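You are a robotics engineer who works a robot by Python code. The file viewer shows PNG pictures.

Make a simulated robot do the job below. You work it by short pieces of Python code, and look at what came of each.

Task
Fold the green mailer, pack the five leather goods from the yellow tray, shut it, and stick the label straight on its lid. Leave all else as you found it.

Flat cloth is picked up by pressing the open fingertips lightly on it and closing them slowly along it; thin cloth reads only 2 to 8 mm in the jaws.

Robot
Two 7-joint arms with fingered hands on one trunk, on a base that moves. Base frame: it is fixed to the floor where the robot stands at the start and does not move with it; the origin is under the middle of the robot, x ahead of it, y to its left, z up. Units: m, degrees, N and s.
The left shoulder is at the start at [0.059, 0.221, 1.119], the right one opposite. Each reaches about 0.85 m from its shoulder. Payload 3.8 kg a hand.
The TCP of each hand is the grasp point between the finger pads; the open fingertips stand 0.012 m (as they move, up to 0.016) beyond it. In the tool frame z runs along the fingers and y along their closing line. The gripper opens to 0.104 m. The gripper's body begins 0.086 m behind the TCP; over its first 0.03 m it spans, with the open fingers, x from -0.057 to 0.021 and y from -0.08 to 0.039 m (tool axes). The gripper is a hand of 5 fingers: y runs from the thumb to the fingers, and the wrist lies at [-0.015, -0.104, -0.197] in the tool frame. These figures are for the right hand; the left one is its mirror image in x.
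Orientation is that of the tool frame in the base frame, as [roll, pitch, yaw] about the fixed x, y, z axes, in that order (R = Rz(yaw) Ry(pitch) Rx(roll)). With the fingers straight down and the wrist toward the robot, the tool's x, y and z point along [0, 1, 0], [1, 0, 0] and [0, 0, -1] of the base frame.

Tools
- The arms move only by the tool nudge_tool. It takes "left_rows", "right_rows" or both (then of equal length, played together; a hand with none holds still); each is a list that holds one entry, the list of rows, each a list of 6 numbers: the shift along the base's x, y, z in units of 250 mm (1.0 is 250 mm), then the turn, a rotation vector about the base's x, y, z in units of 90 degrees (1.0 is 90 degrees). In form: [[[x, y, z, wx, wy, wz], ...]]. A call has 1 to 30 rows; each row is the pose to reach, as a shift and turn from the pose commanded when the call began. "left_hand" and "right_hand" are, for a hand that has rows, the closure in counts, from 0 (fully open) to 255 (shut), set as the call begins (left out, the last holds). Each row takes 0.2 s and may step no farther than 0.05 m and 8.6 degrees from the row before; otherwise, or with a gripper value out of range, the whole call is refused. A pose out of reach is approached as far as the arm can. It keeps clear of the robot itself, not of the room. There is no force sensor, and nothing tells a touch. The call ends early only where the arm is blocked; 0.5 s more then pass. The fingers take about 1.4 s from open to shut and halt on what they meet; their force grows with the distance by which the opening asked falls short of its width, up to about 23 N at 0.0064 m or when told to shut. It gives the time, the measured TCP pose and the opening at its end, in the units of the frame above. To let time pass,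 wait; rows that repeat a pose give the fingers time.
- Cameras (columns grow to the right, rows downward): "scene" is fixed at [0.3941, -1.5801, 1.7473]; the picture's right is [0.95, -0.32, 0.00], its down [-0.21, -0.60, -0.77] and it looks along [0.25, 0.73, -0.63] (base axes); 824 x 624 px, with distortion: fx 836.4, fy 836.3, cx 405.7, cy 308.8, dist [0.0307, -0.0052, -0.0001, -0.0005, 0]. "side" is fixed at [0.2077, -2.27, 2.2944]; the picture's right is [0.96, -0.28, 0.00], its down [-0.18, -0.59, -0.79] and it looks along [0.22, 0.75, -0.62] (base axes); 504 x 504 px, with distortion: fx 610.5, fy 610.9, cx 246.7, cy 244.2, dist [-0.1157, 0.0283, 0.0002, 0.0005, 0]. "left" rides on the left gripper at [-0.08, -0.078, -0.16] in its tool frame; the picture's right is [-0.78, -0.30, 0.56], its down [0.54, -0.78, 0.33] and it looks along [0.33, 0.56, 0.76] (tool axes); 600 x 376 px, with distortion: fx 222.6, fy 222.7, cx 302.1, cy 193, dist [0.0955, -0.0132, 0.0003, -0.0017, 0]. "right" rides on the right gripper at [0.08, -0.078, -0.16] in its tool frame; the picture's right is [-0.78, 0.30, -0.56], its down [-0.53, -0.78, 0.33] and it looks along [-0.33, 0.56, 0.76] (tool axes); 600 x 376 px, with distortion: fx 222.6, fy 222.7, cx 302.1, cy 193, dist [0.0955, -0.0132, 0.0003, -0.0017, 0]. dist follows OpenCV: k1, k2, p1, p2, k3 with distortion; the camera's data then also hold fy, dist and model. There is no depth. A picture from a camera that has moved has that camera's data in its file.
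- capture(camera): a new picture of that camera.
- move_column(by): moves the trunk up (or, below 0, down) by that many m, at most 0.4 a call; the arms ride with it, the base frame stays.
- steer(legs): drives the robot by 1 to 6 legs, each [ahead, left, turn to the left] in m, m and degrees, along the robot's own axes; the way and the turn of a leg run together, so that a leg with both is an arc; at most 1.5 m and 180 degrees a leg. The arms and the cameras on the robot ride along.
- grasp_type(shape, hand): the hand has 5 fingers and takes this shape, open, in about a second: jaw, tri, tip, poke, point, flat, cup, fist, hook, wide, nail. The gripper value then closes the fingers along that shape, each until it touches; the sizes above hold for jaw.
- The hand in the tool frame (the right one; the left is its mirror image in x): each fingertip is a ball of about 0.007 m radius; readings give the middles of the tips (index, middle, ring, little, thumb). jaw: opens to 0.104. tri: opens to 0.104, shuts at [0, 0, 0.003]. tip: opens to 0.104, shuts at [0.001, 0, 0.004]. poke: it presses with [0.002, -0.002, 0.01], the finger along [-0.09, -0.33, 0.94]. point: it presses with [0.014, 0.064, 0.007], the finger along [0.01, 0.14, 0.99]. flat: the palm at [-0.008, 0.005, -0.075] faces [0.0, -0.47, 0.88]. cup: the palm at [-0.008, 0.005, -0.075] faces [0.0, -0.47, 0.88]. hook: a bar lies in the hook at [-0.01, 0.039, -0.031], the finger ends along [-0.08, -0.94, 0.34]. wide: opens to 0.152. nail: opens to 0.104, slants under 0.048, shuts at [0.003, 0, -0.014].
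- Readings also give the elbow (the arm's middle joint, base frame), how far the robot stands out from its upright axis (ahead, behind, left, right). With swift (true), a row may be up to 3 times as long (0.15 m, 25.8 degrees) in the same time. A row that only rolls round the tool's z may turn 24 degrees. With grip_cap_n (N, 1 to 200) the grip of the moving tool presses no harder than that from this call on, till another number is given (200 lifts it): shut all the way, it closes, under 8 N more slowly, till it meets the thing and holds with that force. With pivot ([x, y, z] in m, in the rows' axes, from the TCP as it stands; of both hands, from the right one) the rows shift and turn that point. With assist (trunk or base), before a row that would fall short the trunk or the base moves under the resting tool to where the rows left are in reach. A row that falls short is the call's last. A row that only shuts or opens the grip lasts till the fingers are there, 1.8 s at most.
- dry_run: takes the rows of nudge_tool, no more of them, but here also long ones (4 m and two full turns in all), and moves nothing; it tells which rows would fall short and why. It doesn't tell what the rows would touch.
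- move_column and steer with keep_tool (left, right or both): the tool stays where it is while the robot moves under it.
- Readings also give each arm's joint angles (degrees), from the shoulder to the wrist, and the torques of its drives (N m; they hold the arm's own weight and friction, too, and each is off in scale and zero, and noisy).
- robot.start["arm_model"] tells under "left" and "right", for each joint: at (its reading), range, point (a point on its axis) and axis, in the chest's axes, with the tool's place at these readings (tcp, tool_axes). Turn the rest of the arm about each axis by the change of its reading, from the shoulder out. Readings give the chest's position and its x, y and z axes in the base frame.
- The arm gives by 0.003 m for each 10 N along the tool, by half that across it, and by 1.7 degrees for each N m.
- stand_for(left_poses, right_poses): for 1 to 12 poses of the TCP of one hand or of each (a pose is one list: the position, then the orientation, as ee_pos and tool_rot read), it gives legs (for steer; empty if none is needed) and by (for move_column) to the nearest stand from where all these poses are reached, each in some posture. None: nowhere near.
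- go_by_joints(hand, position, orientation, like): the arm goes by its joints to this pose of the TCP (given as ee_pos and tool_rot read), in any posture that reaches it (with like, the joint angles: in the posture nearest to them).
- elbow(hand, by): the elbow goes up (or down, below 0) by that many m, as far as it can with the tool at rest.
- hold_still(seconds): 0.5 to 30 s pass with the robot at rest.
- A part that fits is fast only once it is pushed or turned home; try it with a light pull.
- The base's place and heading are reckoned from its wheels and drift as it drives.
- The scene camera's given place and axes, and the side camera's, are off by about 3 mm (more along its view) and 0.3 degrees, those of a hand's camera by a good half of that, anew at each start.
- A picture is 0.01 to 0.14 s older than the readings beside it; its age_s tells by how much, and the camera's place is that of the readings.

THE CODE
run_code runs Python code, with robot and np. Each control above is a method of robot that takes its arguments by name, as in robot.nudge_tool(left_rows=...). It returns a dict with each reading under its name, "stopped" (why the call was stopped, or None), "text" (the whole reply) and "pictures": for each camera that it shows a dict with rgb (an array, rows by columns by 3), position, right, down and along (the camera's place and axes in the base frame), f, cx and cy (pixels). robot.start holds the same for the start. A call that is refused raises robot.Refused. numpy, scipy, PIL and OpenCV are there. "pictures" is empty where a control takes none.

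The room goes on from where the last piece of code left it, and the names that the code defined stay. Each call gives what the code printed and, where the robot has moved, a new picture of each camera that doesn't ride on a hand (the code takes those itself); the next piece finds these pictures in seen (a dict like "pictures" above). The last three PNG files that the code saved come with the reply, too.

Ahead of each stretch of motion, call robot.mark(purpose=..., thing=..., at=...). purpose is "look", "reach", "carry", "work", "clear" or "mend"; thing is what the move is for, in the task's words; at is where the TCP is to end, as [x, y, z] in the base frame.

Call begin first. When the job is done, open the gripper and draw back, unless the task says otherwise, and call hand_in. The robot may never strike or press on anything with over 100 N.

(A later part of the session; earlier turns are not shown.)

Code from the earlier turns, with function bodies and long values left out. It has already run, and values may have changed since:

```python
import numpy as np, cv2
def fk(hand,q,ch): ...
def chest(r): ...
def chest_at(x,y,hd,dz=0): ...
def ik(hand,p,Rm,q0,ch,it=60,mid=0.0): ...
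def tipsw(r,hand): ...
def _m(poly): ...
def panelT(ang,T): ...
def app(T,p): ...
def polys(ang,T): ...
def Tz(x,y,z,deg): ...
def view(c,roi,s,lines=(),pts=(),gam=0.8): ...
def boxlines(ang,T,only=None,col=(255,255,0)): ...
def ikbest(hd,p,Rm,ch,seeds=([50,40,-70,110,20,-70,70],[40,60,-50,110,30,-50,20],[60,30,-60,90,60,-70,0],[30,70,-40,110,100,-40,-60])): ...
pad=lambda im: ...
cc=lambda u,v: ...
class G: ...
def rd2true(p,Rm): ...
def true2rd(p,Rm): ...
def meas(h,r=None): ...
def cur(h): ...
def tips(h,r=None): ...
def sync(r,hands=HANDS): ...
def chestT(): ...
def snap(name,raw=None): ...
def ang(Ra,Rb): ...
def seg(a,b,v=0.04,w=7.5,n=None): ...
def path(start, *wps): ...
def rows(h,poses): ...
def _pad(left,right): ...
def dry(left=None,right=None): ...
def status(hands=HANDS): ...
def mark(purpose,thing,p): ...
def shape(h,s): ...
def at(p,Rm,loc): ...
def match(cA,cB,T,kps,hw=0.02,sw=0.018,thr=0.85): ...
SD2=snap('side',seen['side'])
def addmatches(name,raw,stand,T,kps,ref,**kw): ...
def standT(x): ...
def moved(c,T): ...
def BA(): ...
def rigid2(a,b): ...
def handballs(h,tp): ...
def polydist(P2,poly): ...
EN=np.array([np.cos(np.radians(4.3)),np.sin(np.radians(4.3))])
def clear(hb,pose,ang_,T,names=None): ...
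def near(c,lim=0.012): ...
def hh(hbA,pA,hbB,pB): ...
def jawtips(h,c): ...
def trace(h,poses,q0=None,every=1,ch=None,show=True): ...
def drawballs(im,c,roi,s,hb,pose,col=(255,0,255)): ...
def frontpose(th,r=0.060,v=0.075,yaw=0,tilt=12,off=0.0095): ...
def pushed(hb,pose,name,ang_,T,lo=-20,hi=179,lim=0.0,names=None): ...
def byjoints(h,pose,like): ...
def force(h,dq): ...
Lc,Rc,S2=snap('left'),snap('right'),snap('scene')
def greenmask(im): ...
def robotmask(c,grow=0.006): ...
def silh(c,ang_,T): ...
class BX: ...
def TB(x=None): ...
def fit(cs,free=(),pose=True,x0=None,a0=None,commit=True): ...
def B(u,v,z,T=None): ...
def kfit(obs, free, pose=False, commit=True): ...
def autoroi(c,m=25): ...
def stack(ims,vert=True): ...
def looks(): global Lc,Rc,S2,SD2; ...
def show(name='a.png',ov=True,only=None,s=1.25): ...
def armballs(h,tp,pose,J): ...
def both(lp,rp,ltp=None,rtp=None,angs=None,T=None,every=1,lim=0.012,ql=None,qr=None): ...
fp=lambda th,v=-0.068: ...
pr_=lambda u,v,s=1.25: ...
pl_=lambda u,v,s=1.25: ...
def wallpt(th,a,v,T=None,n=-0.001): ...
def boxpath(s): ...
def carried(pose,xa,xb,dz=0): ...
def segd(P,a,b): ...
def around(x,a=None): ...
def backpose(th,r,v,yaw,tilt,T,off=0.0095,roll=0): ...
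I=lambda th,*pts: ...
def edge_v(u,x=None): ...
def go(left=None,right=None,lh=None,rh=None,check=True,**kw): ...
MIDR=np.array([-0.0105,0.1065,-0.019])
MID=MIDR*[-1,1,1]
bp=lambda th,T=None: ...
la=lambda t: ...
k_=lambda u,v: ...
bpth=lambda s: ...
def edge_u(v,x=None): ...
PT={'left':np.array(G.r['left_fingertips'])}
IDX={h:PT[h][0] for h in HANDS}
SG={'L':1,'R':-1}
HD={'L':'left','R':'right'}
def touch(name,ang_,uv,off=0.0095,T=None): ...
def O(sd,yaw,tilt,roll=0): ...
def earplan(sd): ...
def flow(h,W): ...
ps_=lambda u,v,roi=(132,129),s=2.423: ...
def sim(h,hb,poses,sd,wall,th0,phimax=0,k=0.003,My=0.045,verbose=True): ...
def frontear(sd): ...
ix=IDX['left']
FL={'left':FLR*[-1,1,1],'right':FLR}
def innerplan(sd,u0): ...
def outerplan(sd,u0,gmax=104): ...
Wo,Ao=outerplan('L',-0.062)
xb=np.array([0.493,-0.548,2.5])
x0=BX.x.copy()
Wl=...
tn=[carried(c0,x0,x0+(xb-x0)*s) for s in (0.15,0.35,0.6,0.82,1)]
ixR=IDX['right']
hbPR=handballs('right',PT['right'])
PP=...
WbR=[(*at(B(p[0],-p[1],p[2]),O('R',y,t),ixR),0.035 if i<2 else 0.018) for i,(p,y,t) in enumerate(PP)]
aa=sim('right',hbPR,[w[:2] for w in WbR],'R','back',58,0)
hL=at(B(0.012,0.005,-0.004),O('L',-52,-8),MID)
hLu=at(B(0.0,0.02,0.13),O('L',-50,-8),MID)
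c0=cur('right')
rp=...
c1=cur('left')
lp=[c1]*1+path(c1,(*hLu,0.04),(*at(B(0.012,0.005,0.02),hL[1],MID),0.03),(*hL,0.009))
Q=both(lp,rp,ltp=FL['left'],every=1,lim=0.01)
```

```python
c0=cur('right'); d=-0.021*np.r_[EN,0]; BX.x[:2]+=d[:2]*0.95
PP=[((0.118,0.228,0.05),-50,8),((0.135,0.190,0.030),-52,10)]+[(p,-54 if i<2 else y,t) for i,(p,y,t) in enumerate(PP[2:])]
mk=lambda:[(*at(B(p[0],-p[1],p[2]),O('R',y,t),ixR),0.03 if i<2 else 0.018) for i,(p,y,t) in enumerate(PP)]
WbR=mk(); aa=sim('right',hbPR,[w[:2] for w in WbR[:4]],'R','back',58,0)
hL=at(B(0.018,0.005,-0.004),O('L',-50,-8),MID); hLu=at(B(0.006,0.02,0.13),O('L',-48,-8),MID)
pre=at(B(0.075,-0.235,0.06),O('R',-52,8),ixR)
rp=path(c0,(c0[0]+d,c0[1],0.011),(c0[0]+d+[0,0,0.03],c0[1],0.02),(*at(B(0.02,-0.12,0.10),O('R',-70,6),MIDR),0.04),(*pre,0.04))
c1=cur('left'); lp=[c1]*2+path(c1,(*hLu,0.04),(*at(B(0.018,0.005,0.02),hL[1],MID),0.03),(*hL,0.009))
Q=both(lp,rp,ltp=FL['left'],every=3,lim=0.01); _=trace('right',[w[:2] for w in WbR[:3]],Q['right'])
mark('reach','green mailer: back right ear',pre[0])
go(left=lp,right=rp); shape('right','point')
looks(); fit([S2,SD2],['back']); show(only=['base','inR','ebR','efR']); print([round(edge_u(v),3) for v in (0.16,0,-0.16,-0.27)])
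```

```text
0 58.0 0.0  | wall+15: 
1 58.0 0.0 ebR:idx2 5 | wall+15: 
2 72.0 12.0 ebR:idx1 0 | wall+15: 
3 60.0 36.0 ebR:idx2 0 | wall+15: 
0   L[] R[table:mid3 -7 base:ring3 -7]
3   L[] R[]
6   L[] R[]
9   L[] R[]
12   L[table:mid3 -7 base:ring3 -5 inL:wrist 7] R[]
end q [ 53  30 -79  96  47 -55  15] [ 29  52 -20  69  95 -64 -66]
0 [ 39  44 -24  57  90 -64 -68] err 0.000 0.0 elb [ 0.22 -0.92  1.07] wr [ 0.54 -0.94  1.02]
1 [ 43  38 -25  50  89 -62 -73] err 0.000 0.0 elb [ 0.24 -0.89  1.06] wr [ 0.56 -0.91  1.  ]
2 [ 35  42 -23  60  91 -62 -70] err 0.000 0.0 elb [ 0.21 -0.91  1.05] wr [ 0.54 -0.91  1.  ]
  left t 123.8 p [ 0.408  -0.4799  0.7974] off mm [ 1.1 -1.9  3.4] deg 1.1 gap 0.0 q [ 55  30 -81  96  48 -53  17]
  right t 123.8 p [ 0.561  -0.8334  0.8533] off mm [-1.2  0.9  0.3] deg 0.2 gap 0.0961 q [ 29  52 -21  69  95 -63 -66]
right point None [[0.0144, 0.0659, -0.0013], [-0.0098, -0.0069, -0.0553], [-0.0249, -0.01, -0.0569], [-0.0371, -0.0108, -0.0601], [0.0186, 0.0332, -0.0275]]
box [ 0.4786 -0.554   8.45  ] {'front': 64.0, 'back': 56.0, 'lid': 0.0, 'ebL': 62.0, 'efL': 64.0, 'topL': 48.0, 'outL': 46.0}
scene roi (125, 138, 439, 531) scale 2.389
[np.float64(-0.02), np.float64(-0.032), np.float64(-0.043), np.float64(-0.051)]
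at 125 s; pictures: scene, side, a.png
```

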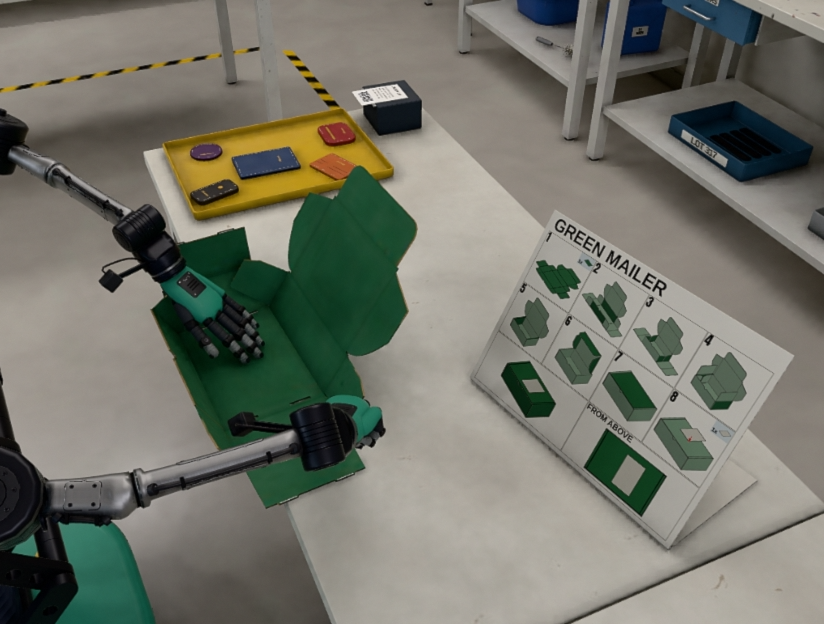

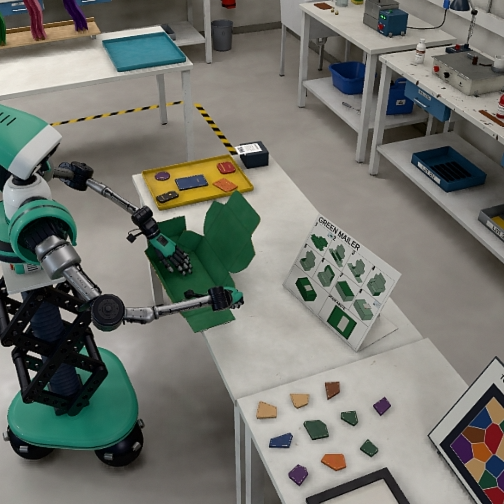

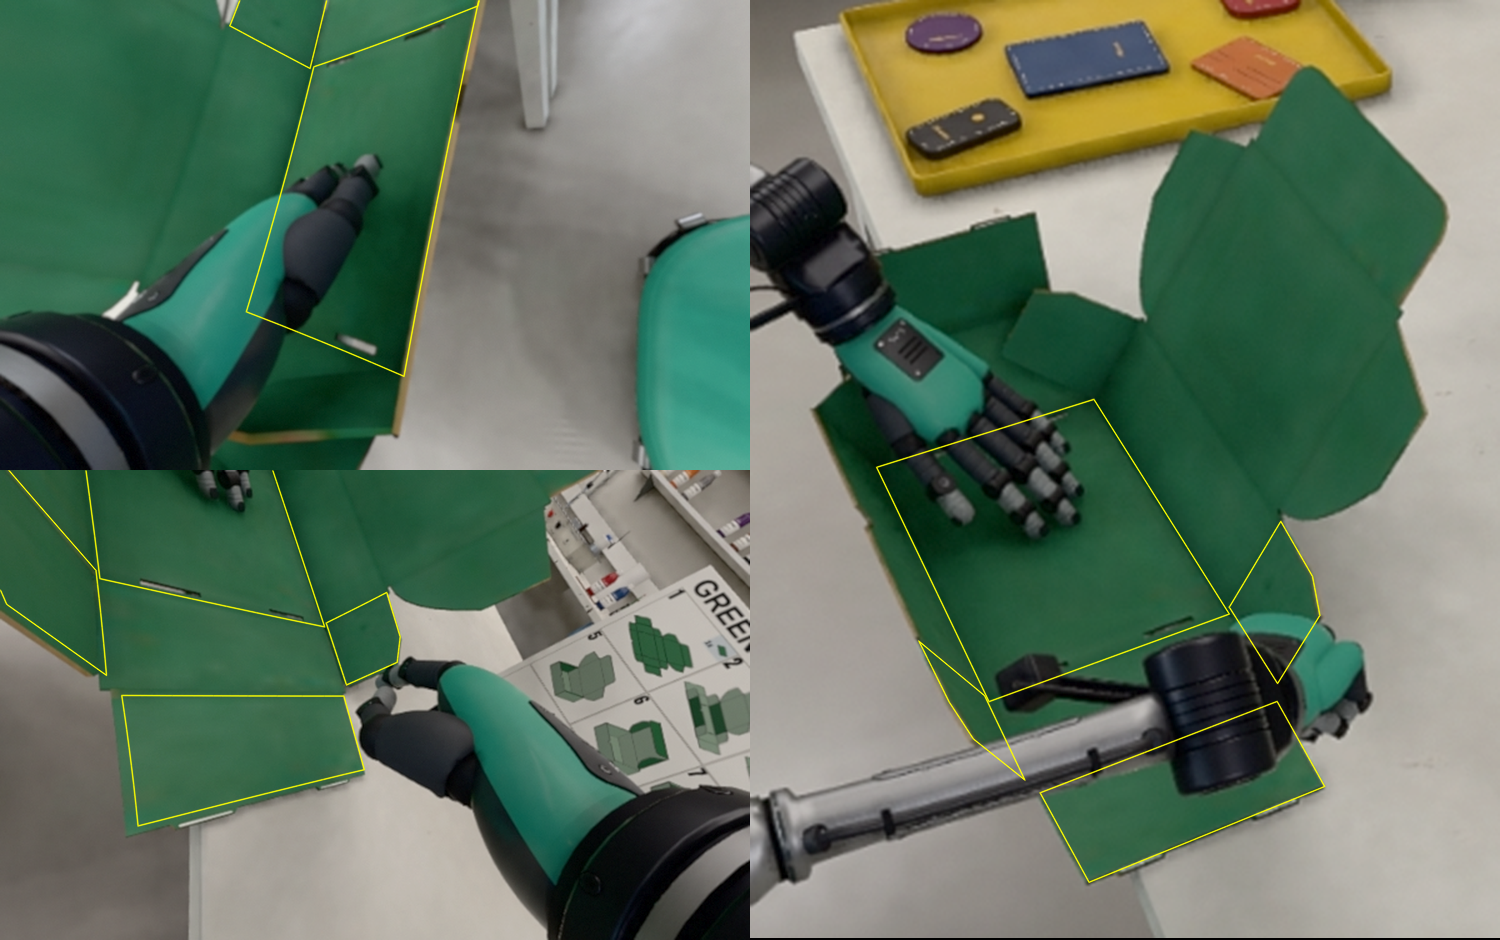

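```python
WbR=mk()
mark('work','green mailer: back right ear',WbR[-1][0])
go(right=flow('right',WbR))
looks(); BX.a.update(ebR=128); fit([S2,SD2],['back']); show(only=['base','inR','ebR','efR'])
```

```text
right t 128.1 p [ 0.5284 -0.7013  0.8471] off mm [-1.9 -1.   0.2] deg 0.6 gap 0.0 q [ 25  49 -27  89  83 -52 -46]
box [ 0.4761 -0.553   7.225 ] {'front': 64.0, 'back': 53.0, 'lid': 0.0, 'ebL': 62.0, 'efL': 64.0, 'topL': 48.0, 'outL': 46.0, 'ebR': 128.0}
scene roi (124, 142, 445, 532) scale 2.336
at 128 s; pictures: scene, side, a.png
```

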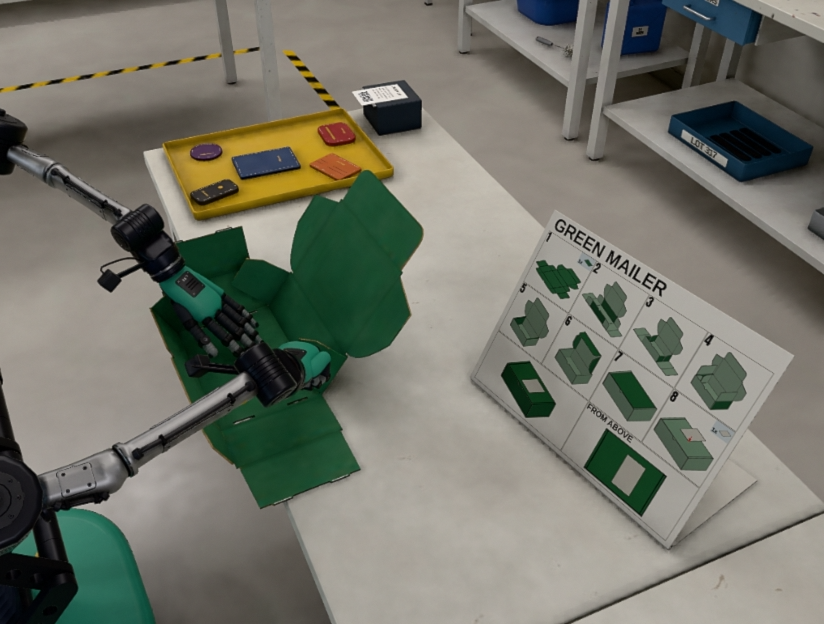

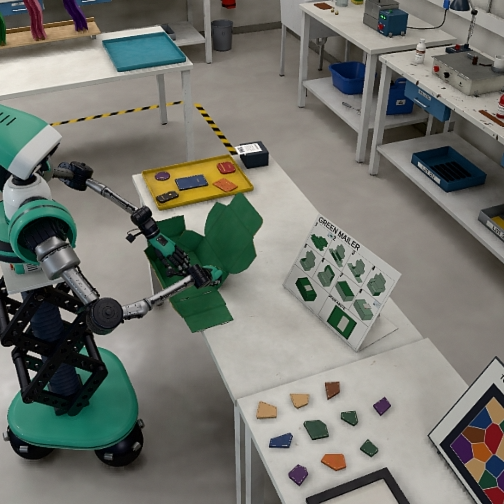

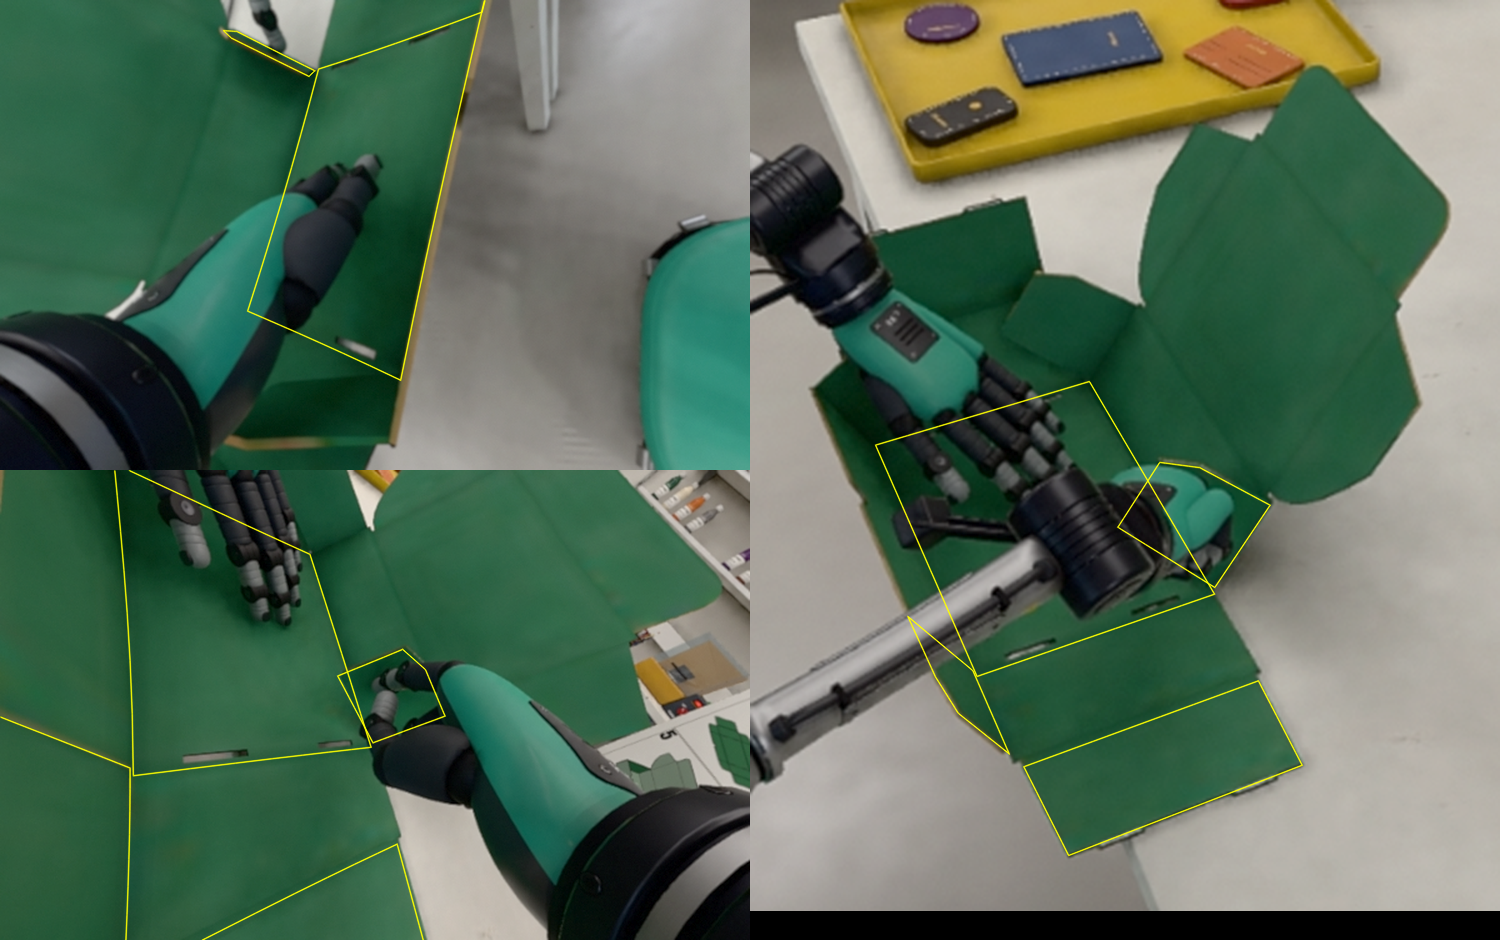

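```python
BX.a.update(ebR=60,back=55)
def frontear(sd):
    sg=SG[sd]; ix=IDX[HD[sd]]; ef='ef'+sd; W=[]
    Rf=lambda ph:O(sd,I(ph,0,-22,135,-58),I(ph,0,14,135,6))
    pf=lambda ph:touch(ef,{'front':I(ph,0,68,45,72,90,65,135,59),ef:ph},(-0.082-I(ph,0,0.038,135,0.036),sg*(0.1225+0.058)))
    for ph in (-12,10,32,54,76,98,116,131): W.append((*at(pf(ph),Rf(ph),ix),0.02))
    return W
W0=[(*at(B(p[0],-p[1],p[2]),O('R',y,t),ixR),v) for p,y,t,v in (((0.04,0.135,0.05),-55,10,0.03),((0.015,0.195,0.058),-50,10,0.035),((-0.06,0.232,0.06),-35,12,0.04),((-0.122,0.214,0.045),-24,14,0.03))]
Wf=frontear('R'); rp=flow('right',W0+Wf); both(None,rp,lim=0.0,every=4)
mark('work','green mailer: front right ear',Wf[-1][0])
go(right=rp)
looks(); BX.a.update(efR=130,front=60); fit([S2,SD2],['back']); show(only=['base','inR','ebR','efR']); print([round(edge_u(v),3) for v in (0.16,0,-0.16,-0.27)])
```

```text
0   L[table:mid3 -7 base:mid3 -7] R[]
4   L[table:mid3 -7 base:mid3 -7] R[]
8   L[table:mid3 -7 base:mid3 -7] R[]
12   L[table:mid3 -7 base:mid3 -7] R[efR:th3 -3]
16   L[table:mid3 -7 base:mid3 -7] R[]
17   L[table:mid3 -7 base:mid3 -7] R[]
end q [ 49  29 -74  96  45 -58  12] [ -5  44   0 113  72 -64 -44]
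  right t 132.3 p [ 0.4135 -0.7127  0.851 ] off mm [-2.5  0.7 -0.4] deg 0.7 gap 0.096 q [ -4  57  -9 113  79 -52 -40]
box [ 0.4766 -0.5535  7.4   ] {'front': 60.0, 'back': 53.0, 'lid': 0.0, 'ebL': 62.0, 'efL': 64.0, 'topL': 48.0, 'outL': 46.0, 'ebR': 60.0, 'efR': 130.0}
scene roi (122, 142, 446, 532) scale 2.315
[np.float64(-0.021), np.float64(-0.03), np.float64(-0.038), np.float64(-0.044)]
at 132 s; pictures: scene, side, a.png
```

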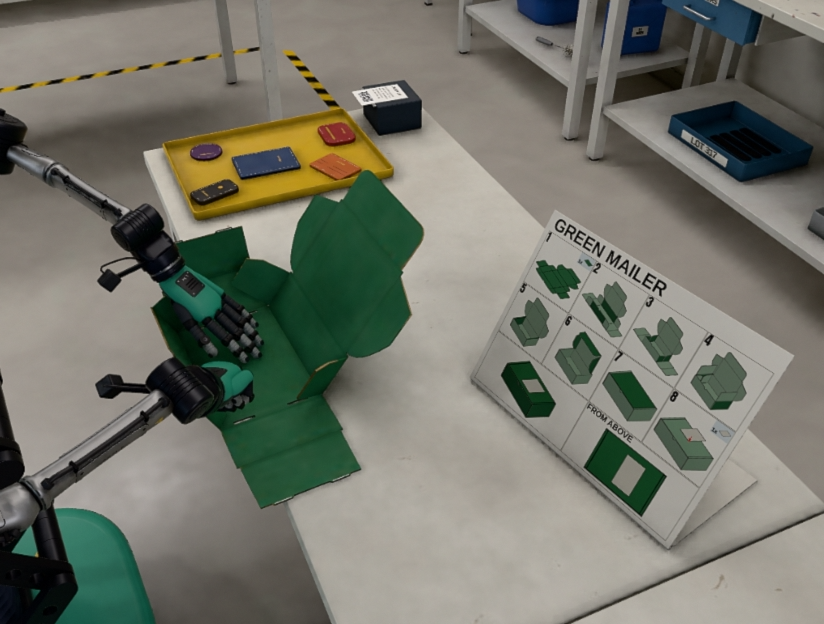

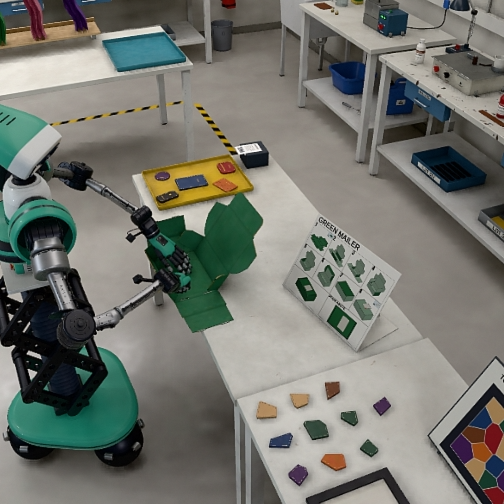

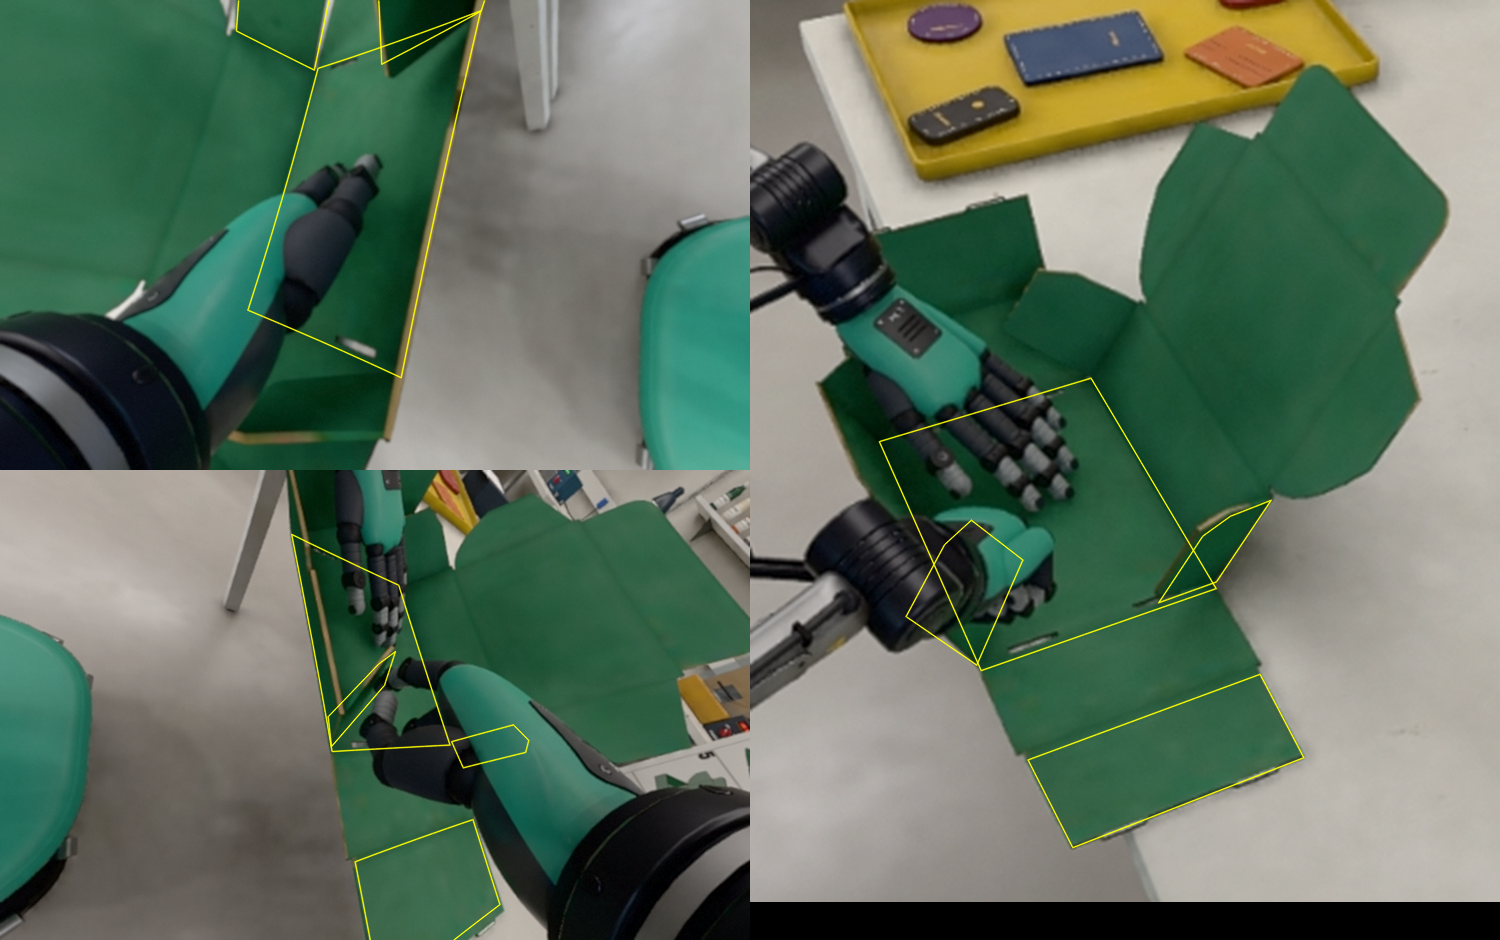

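```python
BX.a.update(efR=63,front=65,ebR=62,back=54)
Wi,Ai=innerplan('R',-0.063)
Wl=[(*at(B(p[0],-p[1],p[2]),O('R',y,t),ixR),v) for p,y,t,v in (((-0.035,0.13,0.055),-54,8,0.028),((-0.045,0.20,0.058),-40,10,0.035),((-0.114,0.258,0.03),-18,20,0.04),((-0.110,0.263,-0.038),-12,28,0.03))]+[(*Wi[0][:2],0.025)]
rp=flow('right',Wl)
hO=at(B(0.010,-0.158,-0.004),O('L',-76,-3),MID); c1=cur('left')
lp=[c1]*3+path(c1,(c1[0]+[0,0,0.028],c1[1],0.014),(*at(B(0.010,-0.10,0.028),hO[1],MID),0.035),(*at(B(0.010,-0.155,0.016),hO[1],MID),0.022),(*hO,0.008))
print(len(lp),len(rp)); Q=both(lp,rp,every=2,lim=0.008); both([hO],[w[:2] for w in Wi],angs=Ai,lim=0.003,ql=Q['left'],qr=Q['right'],every=3)
```

```text
14 12
0   L[table:mid3 -7 base:mid3 -7 inL:wrist 5] R[efR:th3 -8]
2   L[table:mid3 -7 base:mid3 -7 inL:wrist 5] R[]
4   L[] R[]
6   L[] R[]
8   L[] R[]
10   L[] R[]
12   L[outR:mid3 -2 table:mid3 -0] R[inR:idx1 8]
13   L[table:mid3 -7 outR:mid3 -7 base:ring2 7] R[inR:idx1 8]
end q [ 56   2 -77  61  67 -50 -27] [-26  11  25  97  90 -33 -80]
0   L[table:mid3 -7 outR:mid3 -7] R[]
3   L[table:mid3 -7 outR:mid3 -7] R[inR:idx2 -8]
6   L[table:mid3 -7 outR:mid3 -7] R[inR:idx3 1]
9 hh 33 idx2/idx3  L[table:mid3 -7 outR:mid3 -7] R[inR:idx3 1]
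end q [ 55   2 -75  61  66 -51 -27] [-11  41  10 113  63 -63 -32]
at 132 s; pictures: none, as the robot has not moved
```

```python
mark('reach','green mailer: right inner wall',Wi[0][0])
go(left=lp,right=rp)
looks(); fit([S2,SD2],['back']); Wi,Ai=innerplan('R',-0.063); print(np.round(app(np.linalg.inv(TB()),tips('right'))[0],4),edge_u(-0.263))
mark('work','green mailer: right inner wall',Wi[-1][0])
go(right=flow('right',Wi[1:]))
looks(); BX.a.update(topR=130); fit([S2,SD2],['back']); show(only=['base','inR','ebR','efR','outR'])
```

```text
left t 135.6 p [ 0.4595 -0.6157  0.7875] off mm [ 1.5 -2.9  2.9] deg 1.2 gap 0.0 q [ 59   3 -81  62  71 -47 -25]
  right t 135.6 p [ 0.4003 -0.8545  0.7288] off mm [ 0.1 -0.7  0.3] deg 0.2 gap 0.096 q [-30  20  19  97 100 -25 -81]
box [ 0.4736 -0.552   7.575 ] {'front': 65.0, 'back': 52.5, 'lid': 0.0, 'ebL': 62.0, 'efL': 64.0, 'topL': 48.0, 'outL': 46.0, 'ebR': 62.0, 'efR': 63.0}
[-0.0617 -0.2651 -0.0445] -0.04175216085761891
  right t 138.3 p [ 0.4359 -0.7802  0.8489] off mm [ 1.7 -0.8 -0. ] deg 0.6 gap 0.096 q [-14  61   1 113  72 -46 -23]
box [ 0.4656 -0.554  11.075 ] {'front': 65.0, 'back': 52.5, 'lid': 0.0, 'ebL': 62.0, 'efL': 64.0, 'topL': 48.0, 'outL': 46.0, 'ebR': 62.0, 'efR': 63.0, 'topR': 130.0}
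scene roi (115, 140, 438, 493) scale 2.322
at 138 s; pictures: scene, side, a.png
```

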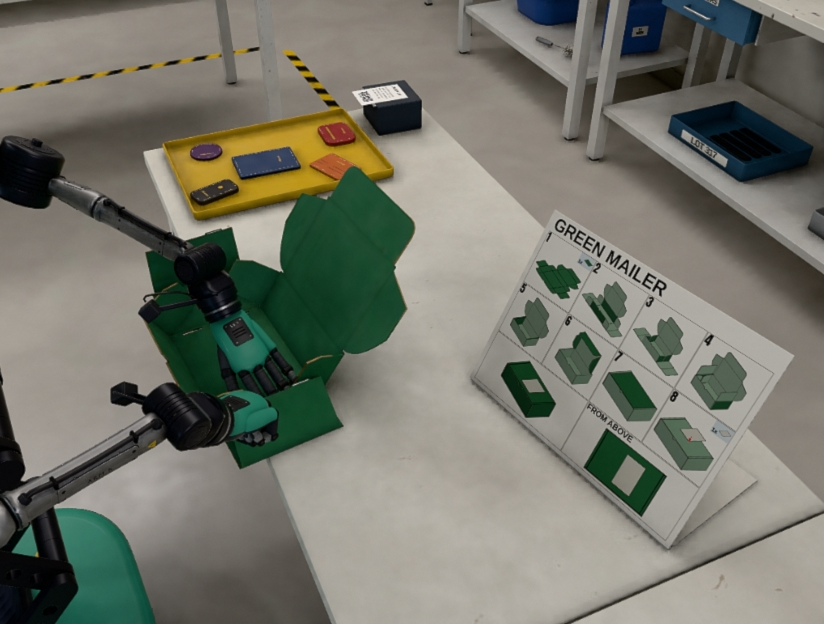

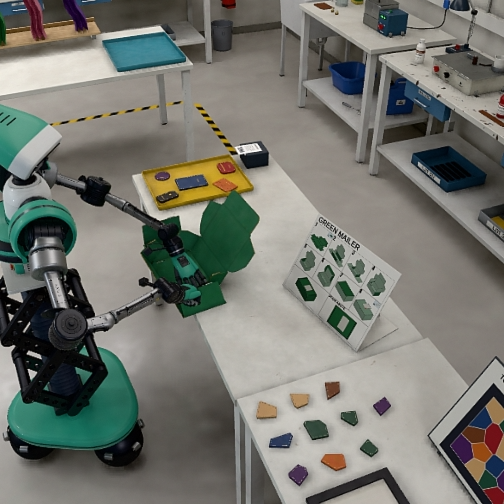

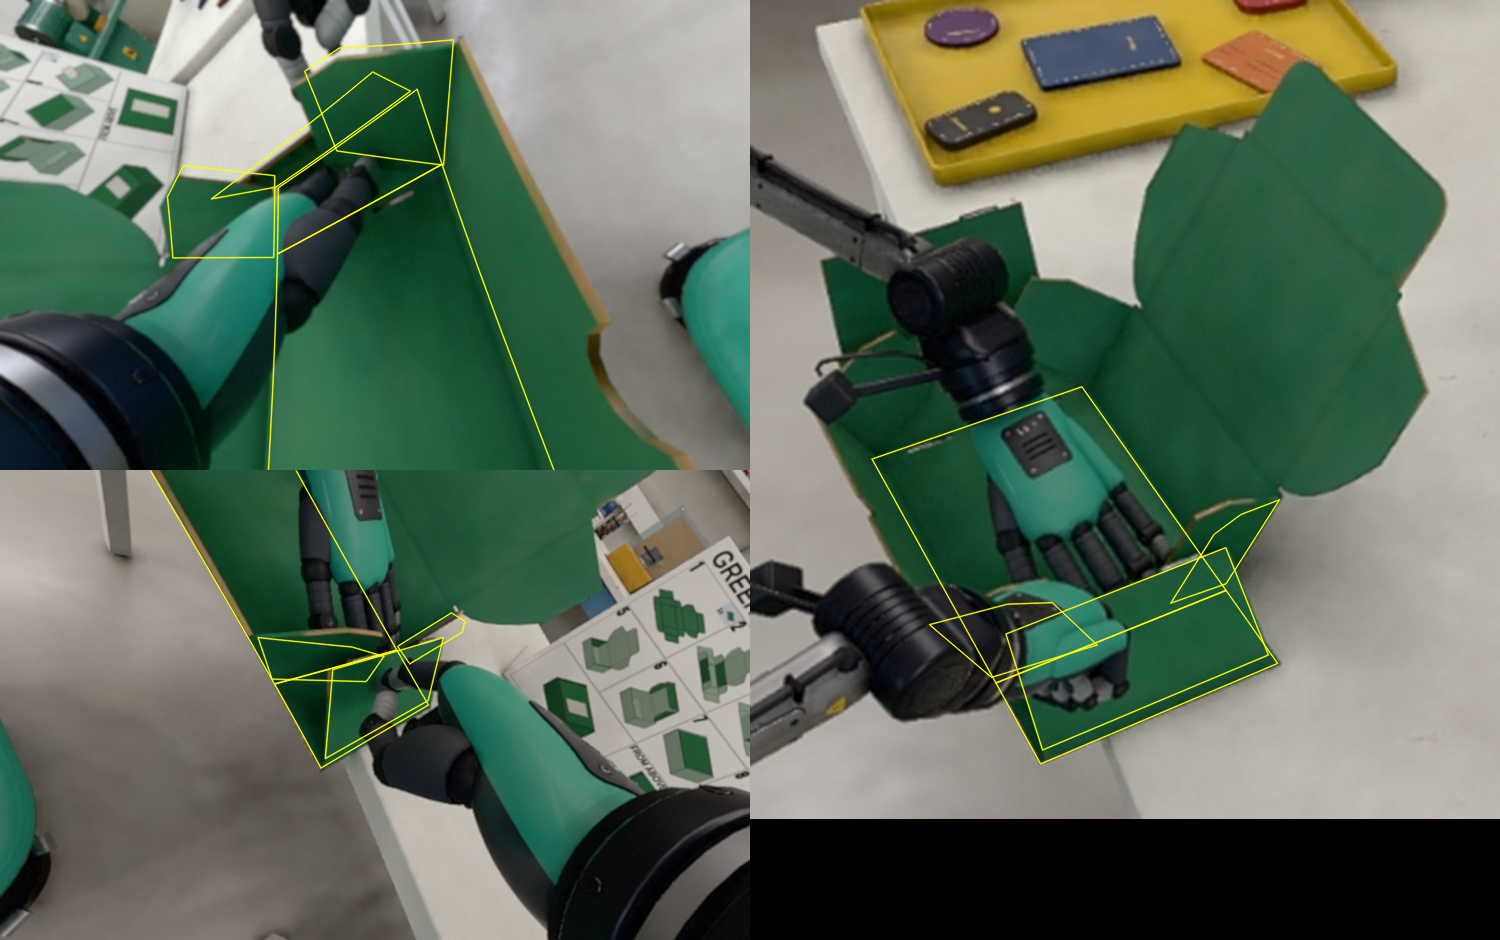

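```python
print([round(edge_u(v),3) for v in (0.16,0,-0.187)]); BX.a.update(topR=62)
Wi,_=innerplan('R',-0.063); Wo,Ao=outerplan('R',-0.064)
Wl=[(*Wi[7][:2],0.03),(*Wi[5][:2],0.03)]+[(*at(B(p[0],-p[1],p[2]),O('R',y,t),ixR),v) for p,y,t,v in (((-0.075,0.255,0.035),-22,18,0.035),((-0.114,0.225,0.005),-14,26,0.035),((-0.108,0.192,-0.04),-12,28,0.03))]+[(*Wo[0][:2],0.025)]
rp=flow('right',Wl); c1=cur('left')
hB=at(B(0.02,-0.03,-0.005),O('L',-62,-6),MID)
lp=[c1]*4+path(c1,(c1[0]+[0,0,0.03],c1[1],0.012),(*at(B(0.02,-0.04,0.026),hB[1],MID),0.035),(*at(B(0.02,-0.03,0.014),hB[1],MID),0.015),(*hB,0.008))
Q=both(lp,rp,every=3,lim=0.008); both([hB],[w[:2] for w in Wo],angs=Ao,lim=0.0,ql=Q['left'],qr=Q['right'],every=9)
mark('reach','green mailer: right side wall',Wo[0][0])
go(left=lp,right=rp)
looks(); fit([S2,SD2],['back']); Wo,Ao=outerplan('R',-0.064); print(np.round(app(np.linalg.inv(TB()),tips('right'))[0],4),edge_u(-0.187))
mark('work','green mailer: right side wall',Wo[-1][0])
go(right=flow('right',Wo[1:]))
looks(); BX.a.update(outR=100,topR=45,efR=100,ebR=100); fit([S2,SD2],['back']); show(only=['base','inR','ebR','efR','outR'])
```

```text
[np.float64(0.0), np.float64(-0.019), np.float64(-0.041)]
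0   L[table:mid3 -7 outR:mid3 -6 base:lit3 7] R[inR:mid1 -0]
3   L[table:mid3 -7 outR:mid3 -6 base:lit3 7] R[]
6   L[ebR:ring3 8 efR:idx3 8] R[]
9   L[] R[]
12   L[base:mid3 -5 table:mid3 -3] R[]
13   L[table:mid3 -7 base:mid3 -7] R[]
end q [ 51  26 -76  91  51 -53   2] [-29  12  16 103  85 -26 -76]
0   L[table:mid3 -7 base:mid3 -7] R[]
9   L[table:mid3 -7 base:mid3 -7] R[efR:th3 -6]
end q [ 49  25 -73  91  50 -55   1] [ -4  42   3 107  75 -62 -47]
  left t 141.6 p [ 0.415  -0.5051  0.7951] off mm [ 0.2 -2.7  5.9] deg 1.9 gap 0.0001 q [ 57  27 -83  92  53 -48   7]
  right t 141.6 p [ 0.3926 -0.7823  0.7283] off mm [-0.4  1.9 -0.2] deg 0.3 gap 0.0002 q [-31  21  10 103  92 -18 -75]
box [ 0.4656 -0.551  10.55  ] {'front': 65.0, 'back': 52.5, 'lid': 0.0, 'ebL': 62.0, 'efL': 64.0, 'topL': 48.0, 'outL': 46.0, 'ebR': 62.0, 'efR': 63.0, 'topR': 62.0}
[-0.0634 -0.1881 -0.046 ] -0.03934867879518727
  right t 144.3 p [ 0.4466 -0.7361  0.8516] off mm [-0.7 -3.  -0.7] deg 0.5 gap 0.0961 q [ -4  50  -2 108  79 -54 -44]
box [ 0.4666 -0.55   13.175 ] {'front': 65.0, 'back': 52.5, 'lid': 0.0, 'ebL': 62.0, 'efL': 64.0, 'topL': 48.0, 'outL': 46.0, 'ebR': 100.0, 'efR': 100.0, 'topR': 45.0, 'outR': 100.0}
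scene roi (113, 137, 437, 456) scale 2.315
at 144 s; pictures: scene, side, a.png
```

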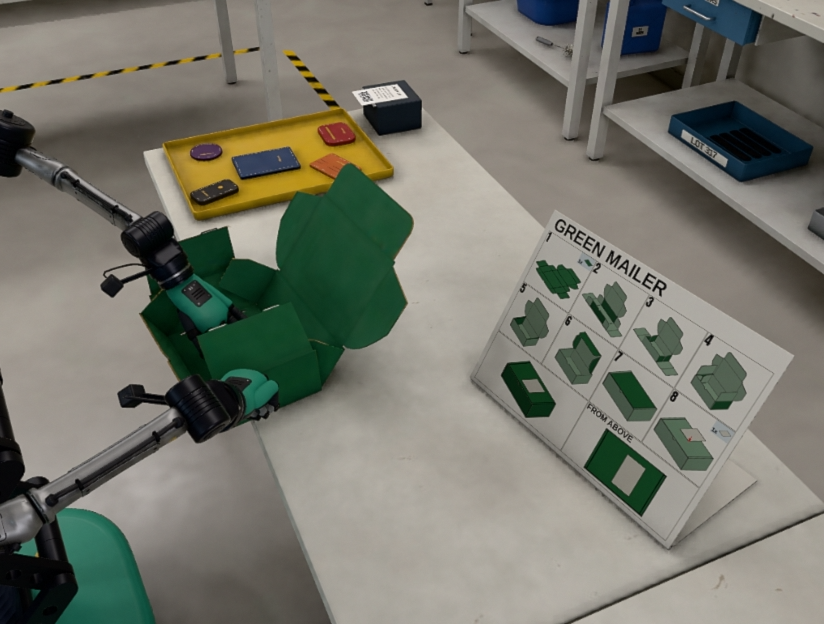

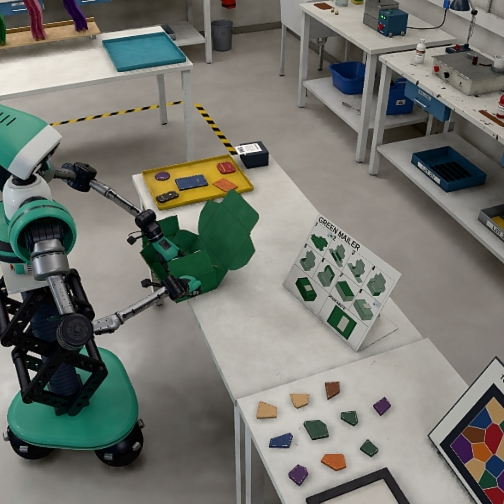

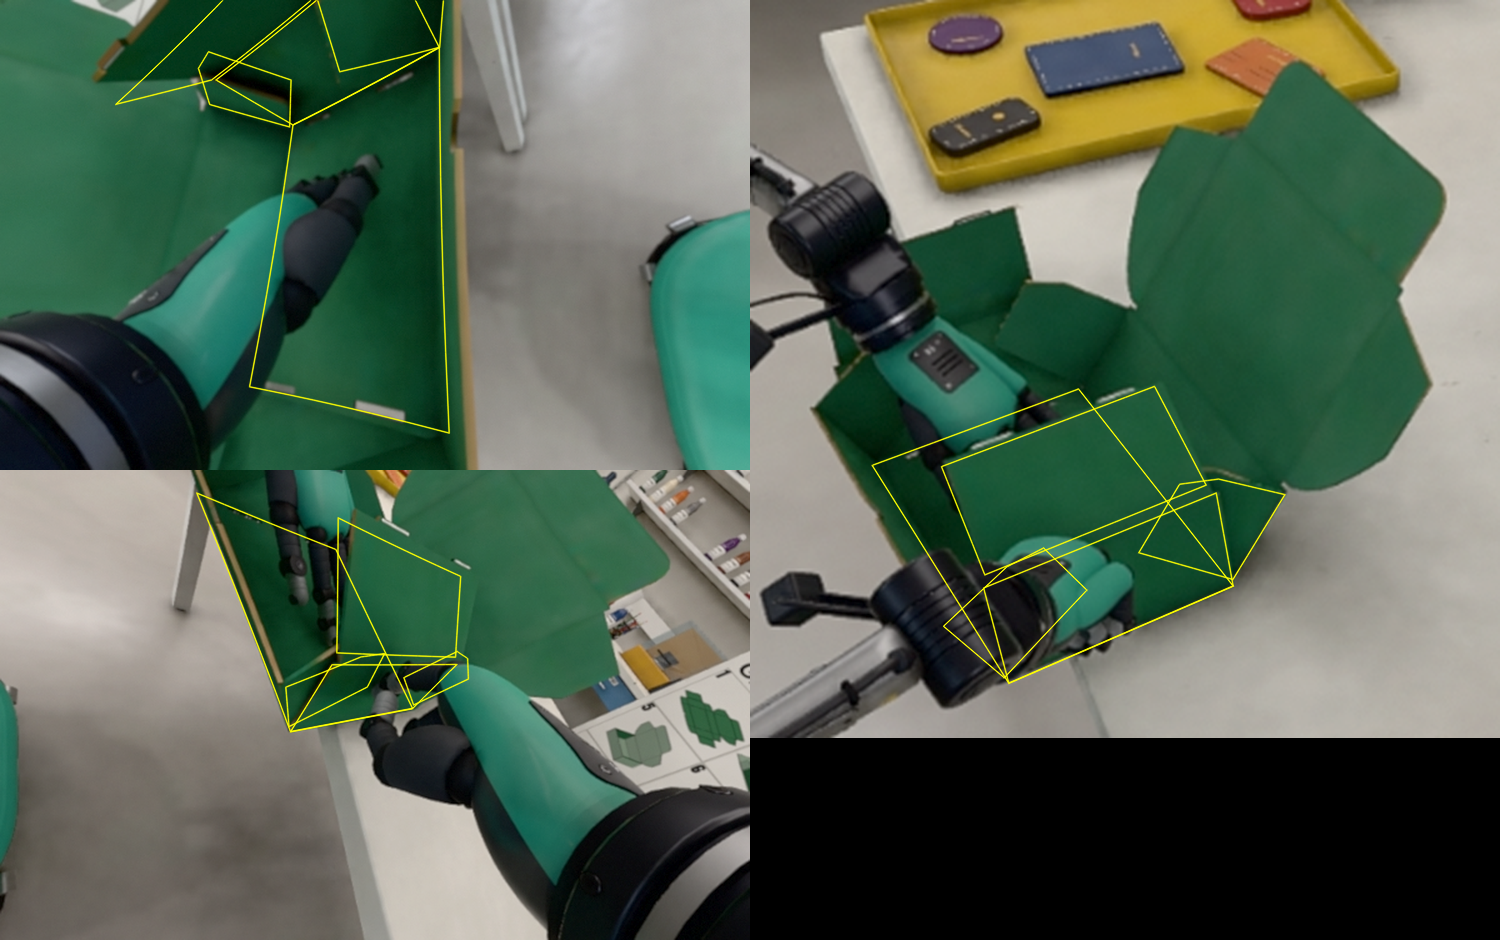

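```python
def BR(): return TB()[:3,:3]
def lidpose(th,a=0.178,v=0.128,press=0.0,skew=0):
    t=np.radians(th); up=np.array([np.cos(t),0,np.sin(t)]); y=np.array([np.sin(t),0,-np.cos(t)]); z=np.array([0,-1.,0])*np.cos(np.radians(skew))+up*np.sin(np.radians(skew))
    return B(*(np.array([0.082,v,0])+up*(a-press)+y*0.001)),BR()@np.c_[np.cross(y,z),y,z]
def rollpose(sd,T,al,D,yaw=-90,u=-0.008):
    # thumb tip centre at T=(s inward of the side crease, z); D between thumb and finger tips
    sg=SG[sd]; Rm=O(sd,yaw,al); mid=np.array(T)+0.5*D*np.array([np.cos(np.radians(al)),np.sin(np.radians(al))])
    return B(u,sg*(0.126-mid[0]),mid[1])-Rm[:,2]*0.003,Rm
cD=lambda D:int(round(np.clip(255*(1-(D-0.015)/0.104),0,255)))
KF=[((-0.150,0.062),36,-70,46,92),((-0.129,0.056),40,-70,46,92),((-0.072,0.058),47,-74,62,125),((-0.036,0.055),49,-78,74,140),((-0.014,0.052),48,-82,86,152),((-0.0105,0.048),33,-86,90,180),((-0.0105,0.040),16,-90,90,207)]
def KA(sd,g,tot): return {**BX.a,'out'+sd:g,'top'+sd:(tot-g)/2,'in'+sd:(tot-g)/2}
BX.a.update(outR=46,topR=23,inR=23,efR=66,ebR=64,back=53)
RK=[rollpose('R',T,al,0.08,yw) for T,al,yw,_,_ in KF]+[rollpose('R',(-0.0105,0.032),4,0.055),rollpose('R',(-0.0105,0.028),0,0.028)]
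ch=chestT()
for nm_,h_,p in (('roll0','right',RK[0]),('roll4','right',RK[4]),('rollE','right',RK[-1]),('lid pre','left',lidpose(53,v=0.215)),('lid','left',lidpose(53)),('lid up','left',lidpose(86))):
    q,e,er,J,mg=ikbest(h_,*p,ch); print(nm_,np.round(q),round(e,3),round(er,1),round(mg),np.round(J[3],2),np.round(J[5],2))
BX.a.update(back=86,ebR=87,ebL=87)
both([lidpose(86)],RK[:7],ltp=jawtips('left',250),rtp=jawtips('right',cD(0.08)),angs=[{**KA('R',g,t),'efR':max(66,g)} for _,_,_,g,t in KF],ql=ikbest('left',*lidpose(86),ch)[0],lim=0.008)
BX.a.update(back=53,ebR=64,ebL=62)
```

```text
roll0 [  74.   62. -106.   57.    2.   74.   59.] 0.0 0.0 41 [ 0.23 -0.97  1.16] [ 0.51 -0.99  0.99]
roll4 [  70.   50. -106.   58.    8.   78.   53.] 0.0 0.0 37 [ 0.26 -0.93  1.14] [ 0.52 -0.88  0.94]
rollE [ 52.  48. -60.  77. 101. -71. -79.] 0.0 0.0 44 [ 0.24 -0.92  1.09] [ 0.53 -0.77  1.03]
lid pre [ 44.  24. -23.  53.  98. -54.  43.] 0.0 0.0 47 [ 0.15 -0.18  1.04] [ 0.47 -0.13  0.99]
lid [ 44.  17. -28.  55.  92. -47.  50.] 0.0 0.0 40 [ 0.16 -0.21  1.03] [ 0.49 -0.21  0.99]
lid up [ 20.  21. -19.  87. 103. -33.  16.] 0.0 0.0 44 [ 0.05 -0.21  0.97] [ 0.38 -0.24  0.97]
0   L[wingL:mid3 -0 lid:mid3 5] R[]
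1   L[wingL:mid3 -0 lid:mid3 5] R[inR:idx3 4]
2   L[wingL:mid3 -0 lid:mid3 5] R[inR:idx3 -2]
3   L[wingL:mid3 -0 lid:mid3 5] R[inR:idx3 -7]
4   L[wingL:mid3 -0 lid:mid3 5] R[inR:idx3 -5 outR:th3 1 efR:th3 6]
5   L[wingL:mid3 -0 lid:mid3 5] R[inR:mid3 -1 outR:th3 1 efR:th3 7]
6   L[wingL:mid3 -0 lid:mid3 5] R[inR:mid3 -0 outR:th3 1 efR:th3 7]
end q [ 18  17 -15  87  97 -37  17] [ 35  35 -26  72  95 -86 -85]
at 144 s; pictures: none, as the robot has not moved
```

```python
import inspect, types
names=[n for n,v in globals().items() if isinstance(v,types.FunctionType)]
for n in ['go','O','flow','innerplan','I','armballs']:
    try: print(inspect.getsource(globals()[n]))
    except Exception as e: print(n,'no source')
import linecache
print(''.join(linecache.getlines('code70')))
looks(); print(BX.x,BX.a); 
show('a.png',ov=False)
print(G.r['left_fingertips'],G.r['right_fingertips'])
```

```text
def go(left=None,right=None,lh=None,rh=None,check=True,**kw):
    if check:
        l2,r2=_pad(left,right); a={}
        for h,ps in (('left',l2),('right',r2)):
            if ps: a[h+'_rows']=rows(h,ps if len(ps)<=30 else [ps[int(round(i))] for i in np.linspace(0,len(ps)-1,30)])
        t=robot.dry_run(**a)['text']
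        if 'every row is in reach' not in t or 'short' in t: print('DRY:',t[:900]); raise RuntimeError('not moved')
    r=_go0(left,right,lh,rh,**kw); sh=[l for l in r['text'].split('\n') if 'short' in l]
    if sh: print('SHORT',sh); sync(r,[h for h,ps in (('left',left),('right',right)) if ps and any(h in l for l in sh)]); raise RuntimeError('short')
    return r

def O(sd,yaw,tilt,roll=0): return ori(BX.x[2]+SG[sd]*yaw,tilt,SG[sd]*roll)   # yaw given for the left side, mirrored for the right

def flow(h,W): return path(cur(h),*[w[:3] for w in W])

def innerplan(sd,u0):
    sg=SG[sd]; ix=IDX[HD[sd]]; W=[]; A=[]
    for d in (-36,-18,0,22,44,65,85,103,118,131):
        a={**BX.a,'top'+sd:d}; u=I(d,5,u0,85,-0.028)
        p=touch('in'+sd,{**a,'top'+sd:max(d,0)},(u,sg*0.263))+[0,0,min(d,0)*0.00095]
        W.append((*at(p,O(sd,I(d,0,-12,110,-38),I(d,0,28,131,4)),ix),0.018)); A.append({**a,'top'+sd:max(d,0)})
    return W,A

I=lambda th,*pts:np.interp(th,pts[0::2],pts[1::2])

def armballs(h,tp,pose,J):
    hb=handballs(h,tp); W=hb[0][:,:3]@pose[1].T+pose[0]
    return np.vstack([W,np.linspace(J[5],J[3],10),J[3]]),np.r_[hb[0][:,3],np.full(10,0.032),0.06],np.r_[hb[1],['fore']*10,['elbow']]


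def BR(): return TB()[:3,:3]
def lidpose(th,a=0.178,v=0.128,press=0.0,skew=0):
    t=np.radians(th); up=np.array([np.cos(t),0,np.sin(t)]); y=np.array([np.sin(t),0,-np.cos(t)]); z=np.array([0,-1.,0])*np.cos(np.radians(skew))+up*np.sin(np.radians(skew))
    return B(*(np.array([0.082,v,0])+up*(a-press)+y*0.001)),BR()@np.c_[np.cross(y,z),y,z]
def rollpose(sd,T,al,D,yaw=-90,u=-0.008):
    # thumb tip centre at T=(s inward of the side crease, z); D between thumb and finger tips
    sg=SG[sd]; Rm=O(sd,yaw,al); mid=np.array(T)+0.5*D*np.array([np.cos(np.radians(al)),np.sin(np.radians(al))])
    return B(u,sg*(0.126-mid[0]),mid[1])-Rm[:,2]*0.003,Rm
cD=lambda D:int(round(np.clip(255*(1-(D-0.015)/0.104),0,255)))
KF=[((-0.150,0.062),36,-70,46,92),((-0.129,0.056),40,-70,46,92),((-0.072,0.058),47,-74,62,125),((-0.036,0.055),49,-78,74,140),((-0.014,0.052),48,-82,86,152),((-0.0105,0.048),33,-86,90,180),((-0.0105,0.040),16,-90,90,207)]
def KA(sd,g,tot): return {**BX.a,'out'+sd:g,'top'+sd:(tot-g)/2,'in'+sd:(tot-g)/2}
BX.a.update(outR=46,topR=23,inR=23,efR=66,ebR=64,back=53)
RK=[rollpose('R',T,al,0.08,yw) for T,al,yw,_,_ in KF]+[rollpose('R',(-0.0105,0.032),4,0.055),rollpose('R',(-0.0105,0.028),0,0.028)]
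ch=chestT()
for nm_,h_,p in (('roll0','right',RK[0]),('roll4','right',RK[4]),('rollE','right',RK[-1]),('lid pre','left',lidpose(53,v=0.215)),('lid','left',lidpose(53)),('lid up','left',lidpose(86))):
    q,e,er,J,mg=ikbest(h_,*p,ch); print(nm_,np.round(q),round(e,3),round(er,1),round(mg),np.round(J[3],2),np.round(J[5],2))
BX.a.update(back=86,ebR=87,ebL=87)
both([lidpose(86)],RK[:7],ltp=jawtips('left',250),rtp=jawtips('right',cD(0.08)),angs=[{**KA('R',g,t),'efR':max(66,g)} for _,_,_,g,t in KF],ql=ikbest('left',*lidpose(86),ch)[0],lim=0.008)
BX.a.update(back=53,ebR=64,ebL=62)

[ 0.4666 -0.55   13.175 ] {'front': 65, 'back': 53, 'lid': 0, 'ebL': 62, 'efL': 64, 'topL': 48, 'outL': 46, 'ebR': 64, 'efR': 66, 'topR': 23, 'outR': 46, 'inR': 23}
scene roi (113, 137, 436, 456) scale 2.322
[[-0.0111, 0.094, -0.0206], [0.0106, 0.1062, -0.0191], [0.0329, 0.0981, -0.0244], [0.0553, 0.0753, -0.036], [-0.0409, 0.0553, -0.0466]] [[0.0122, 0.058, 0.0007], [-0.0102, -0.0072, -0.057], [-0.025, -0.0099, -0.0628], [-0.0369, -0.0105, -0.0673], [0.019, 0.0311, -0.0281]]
at 144 s; pictures: a.png
```

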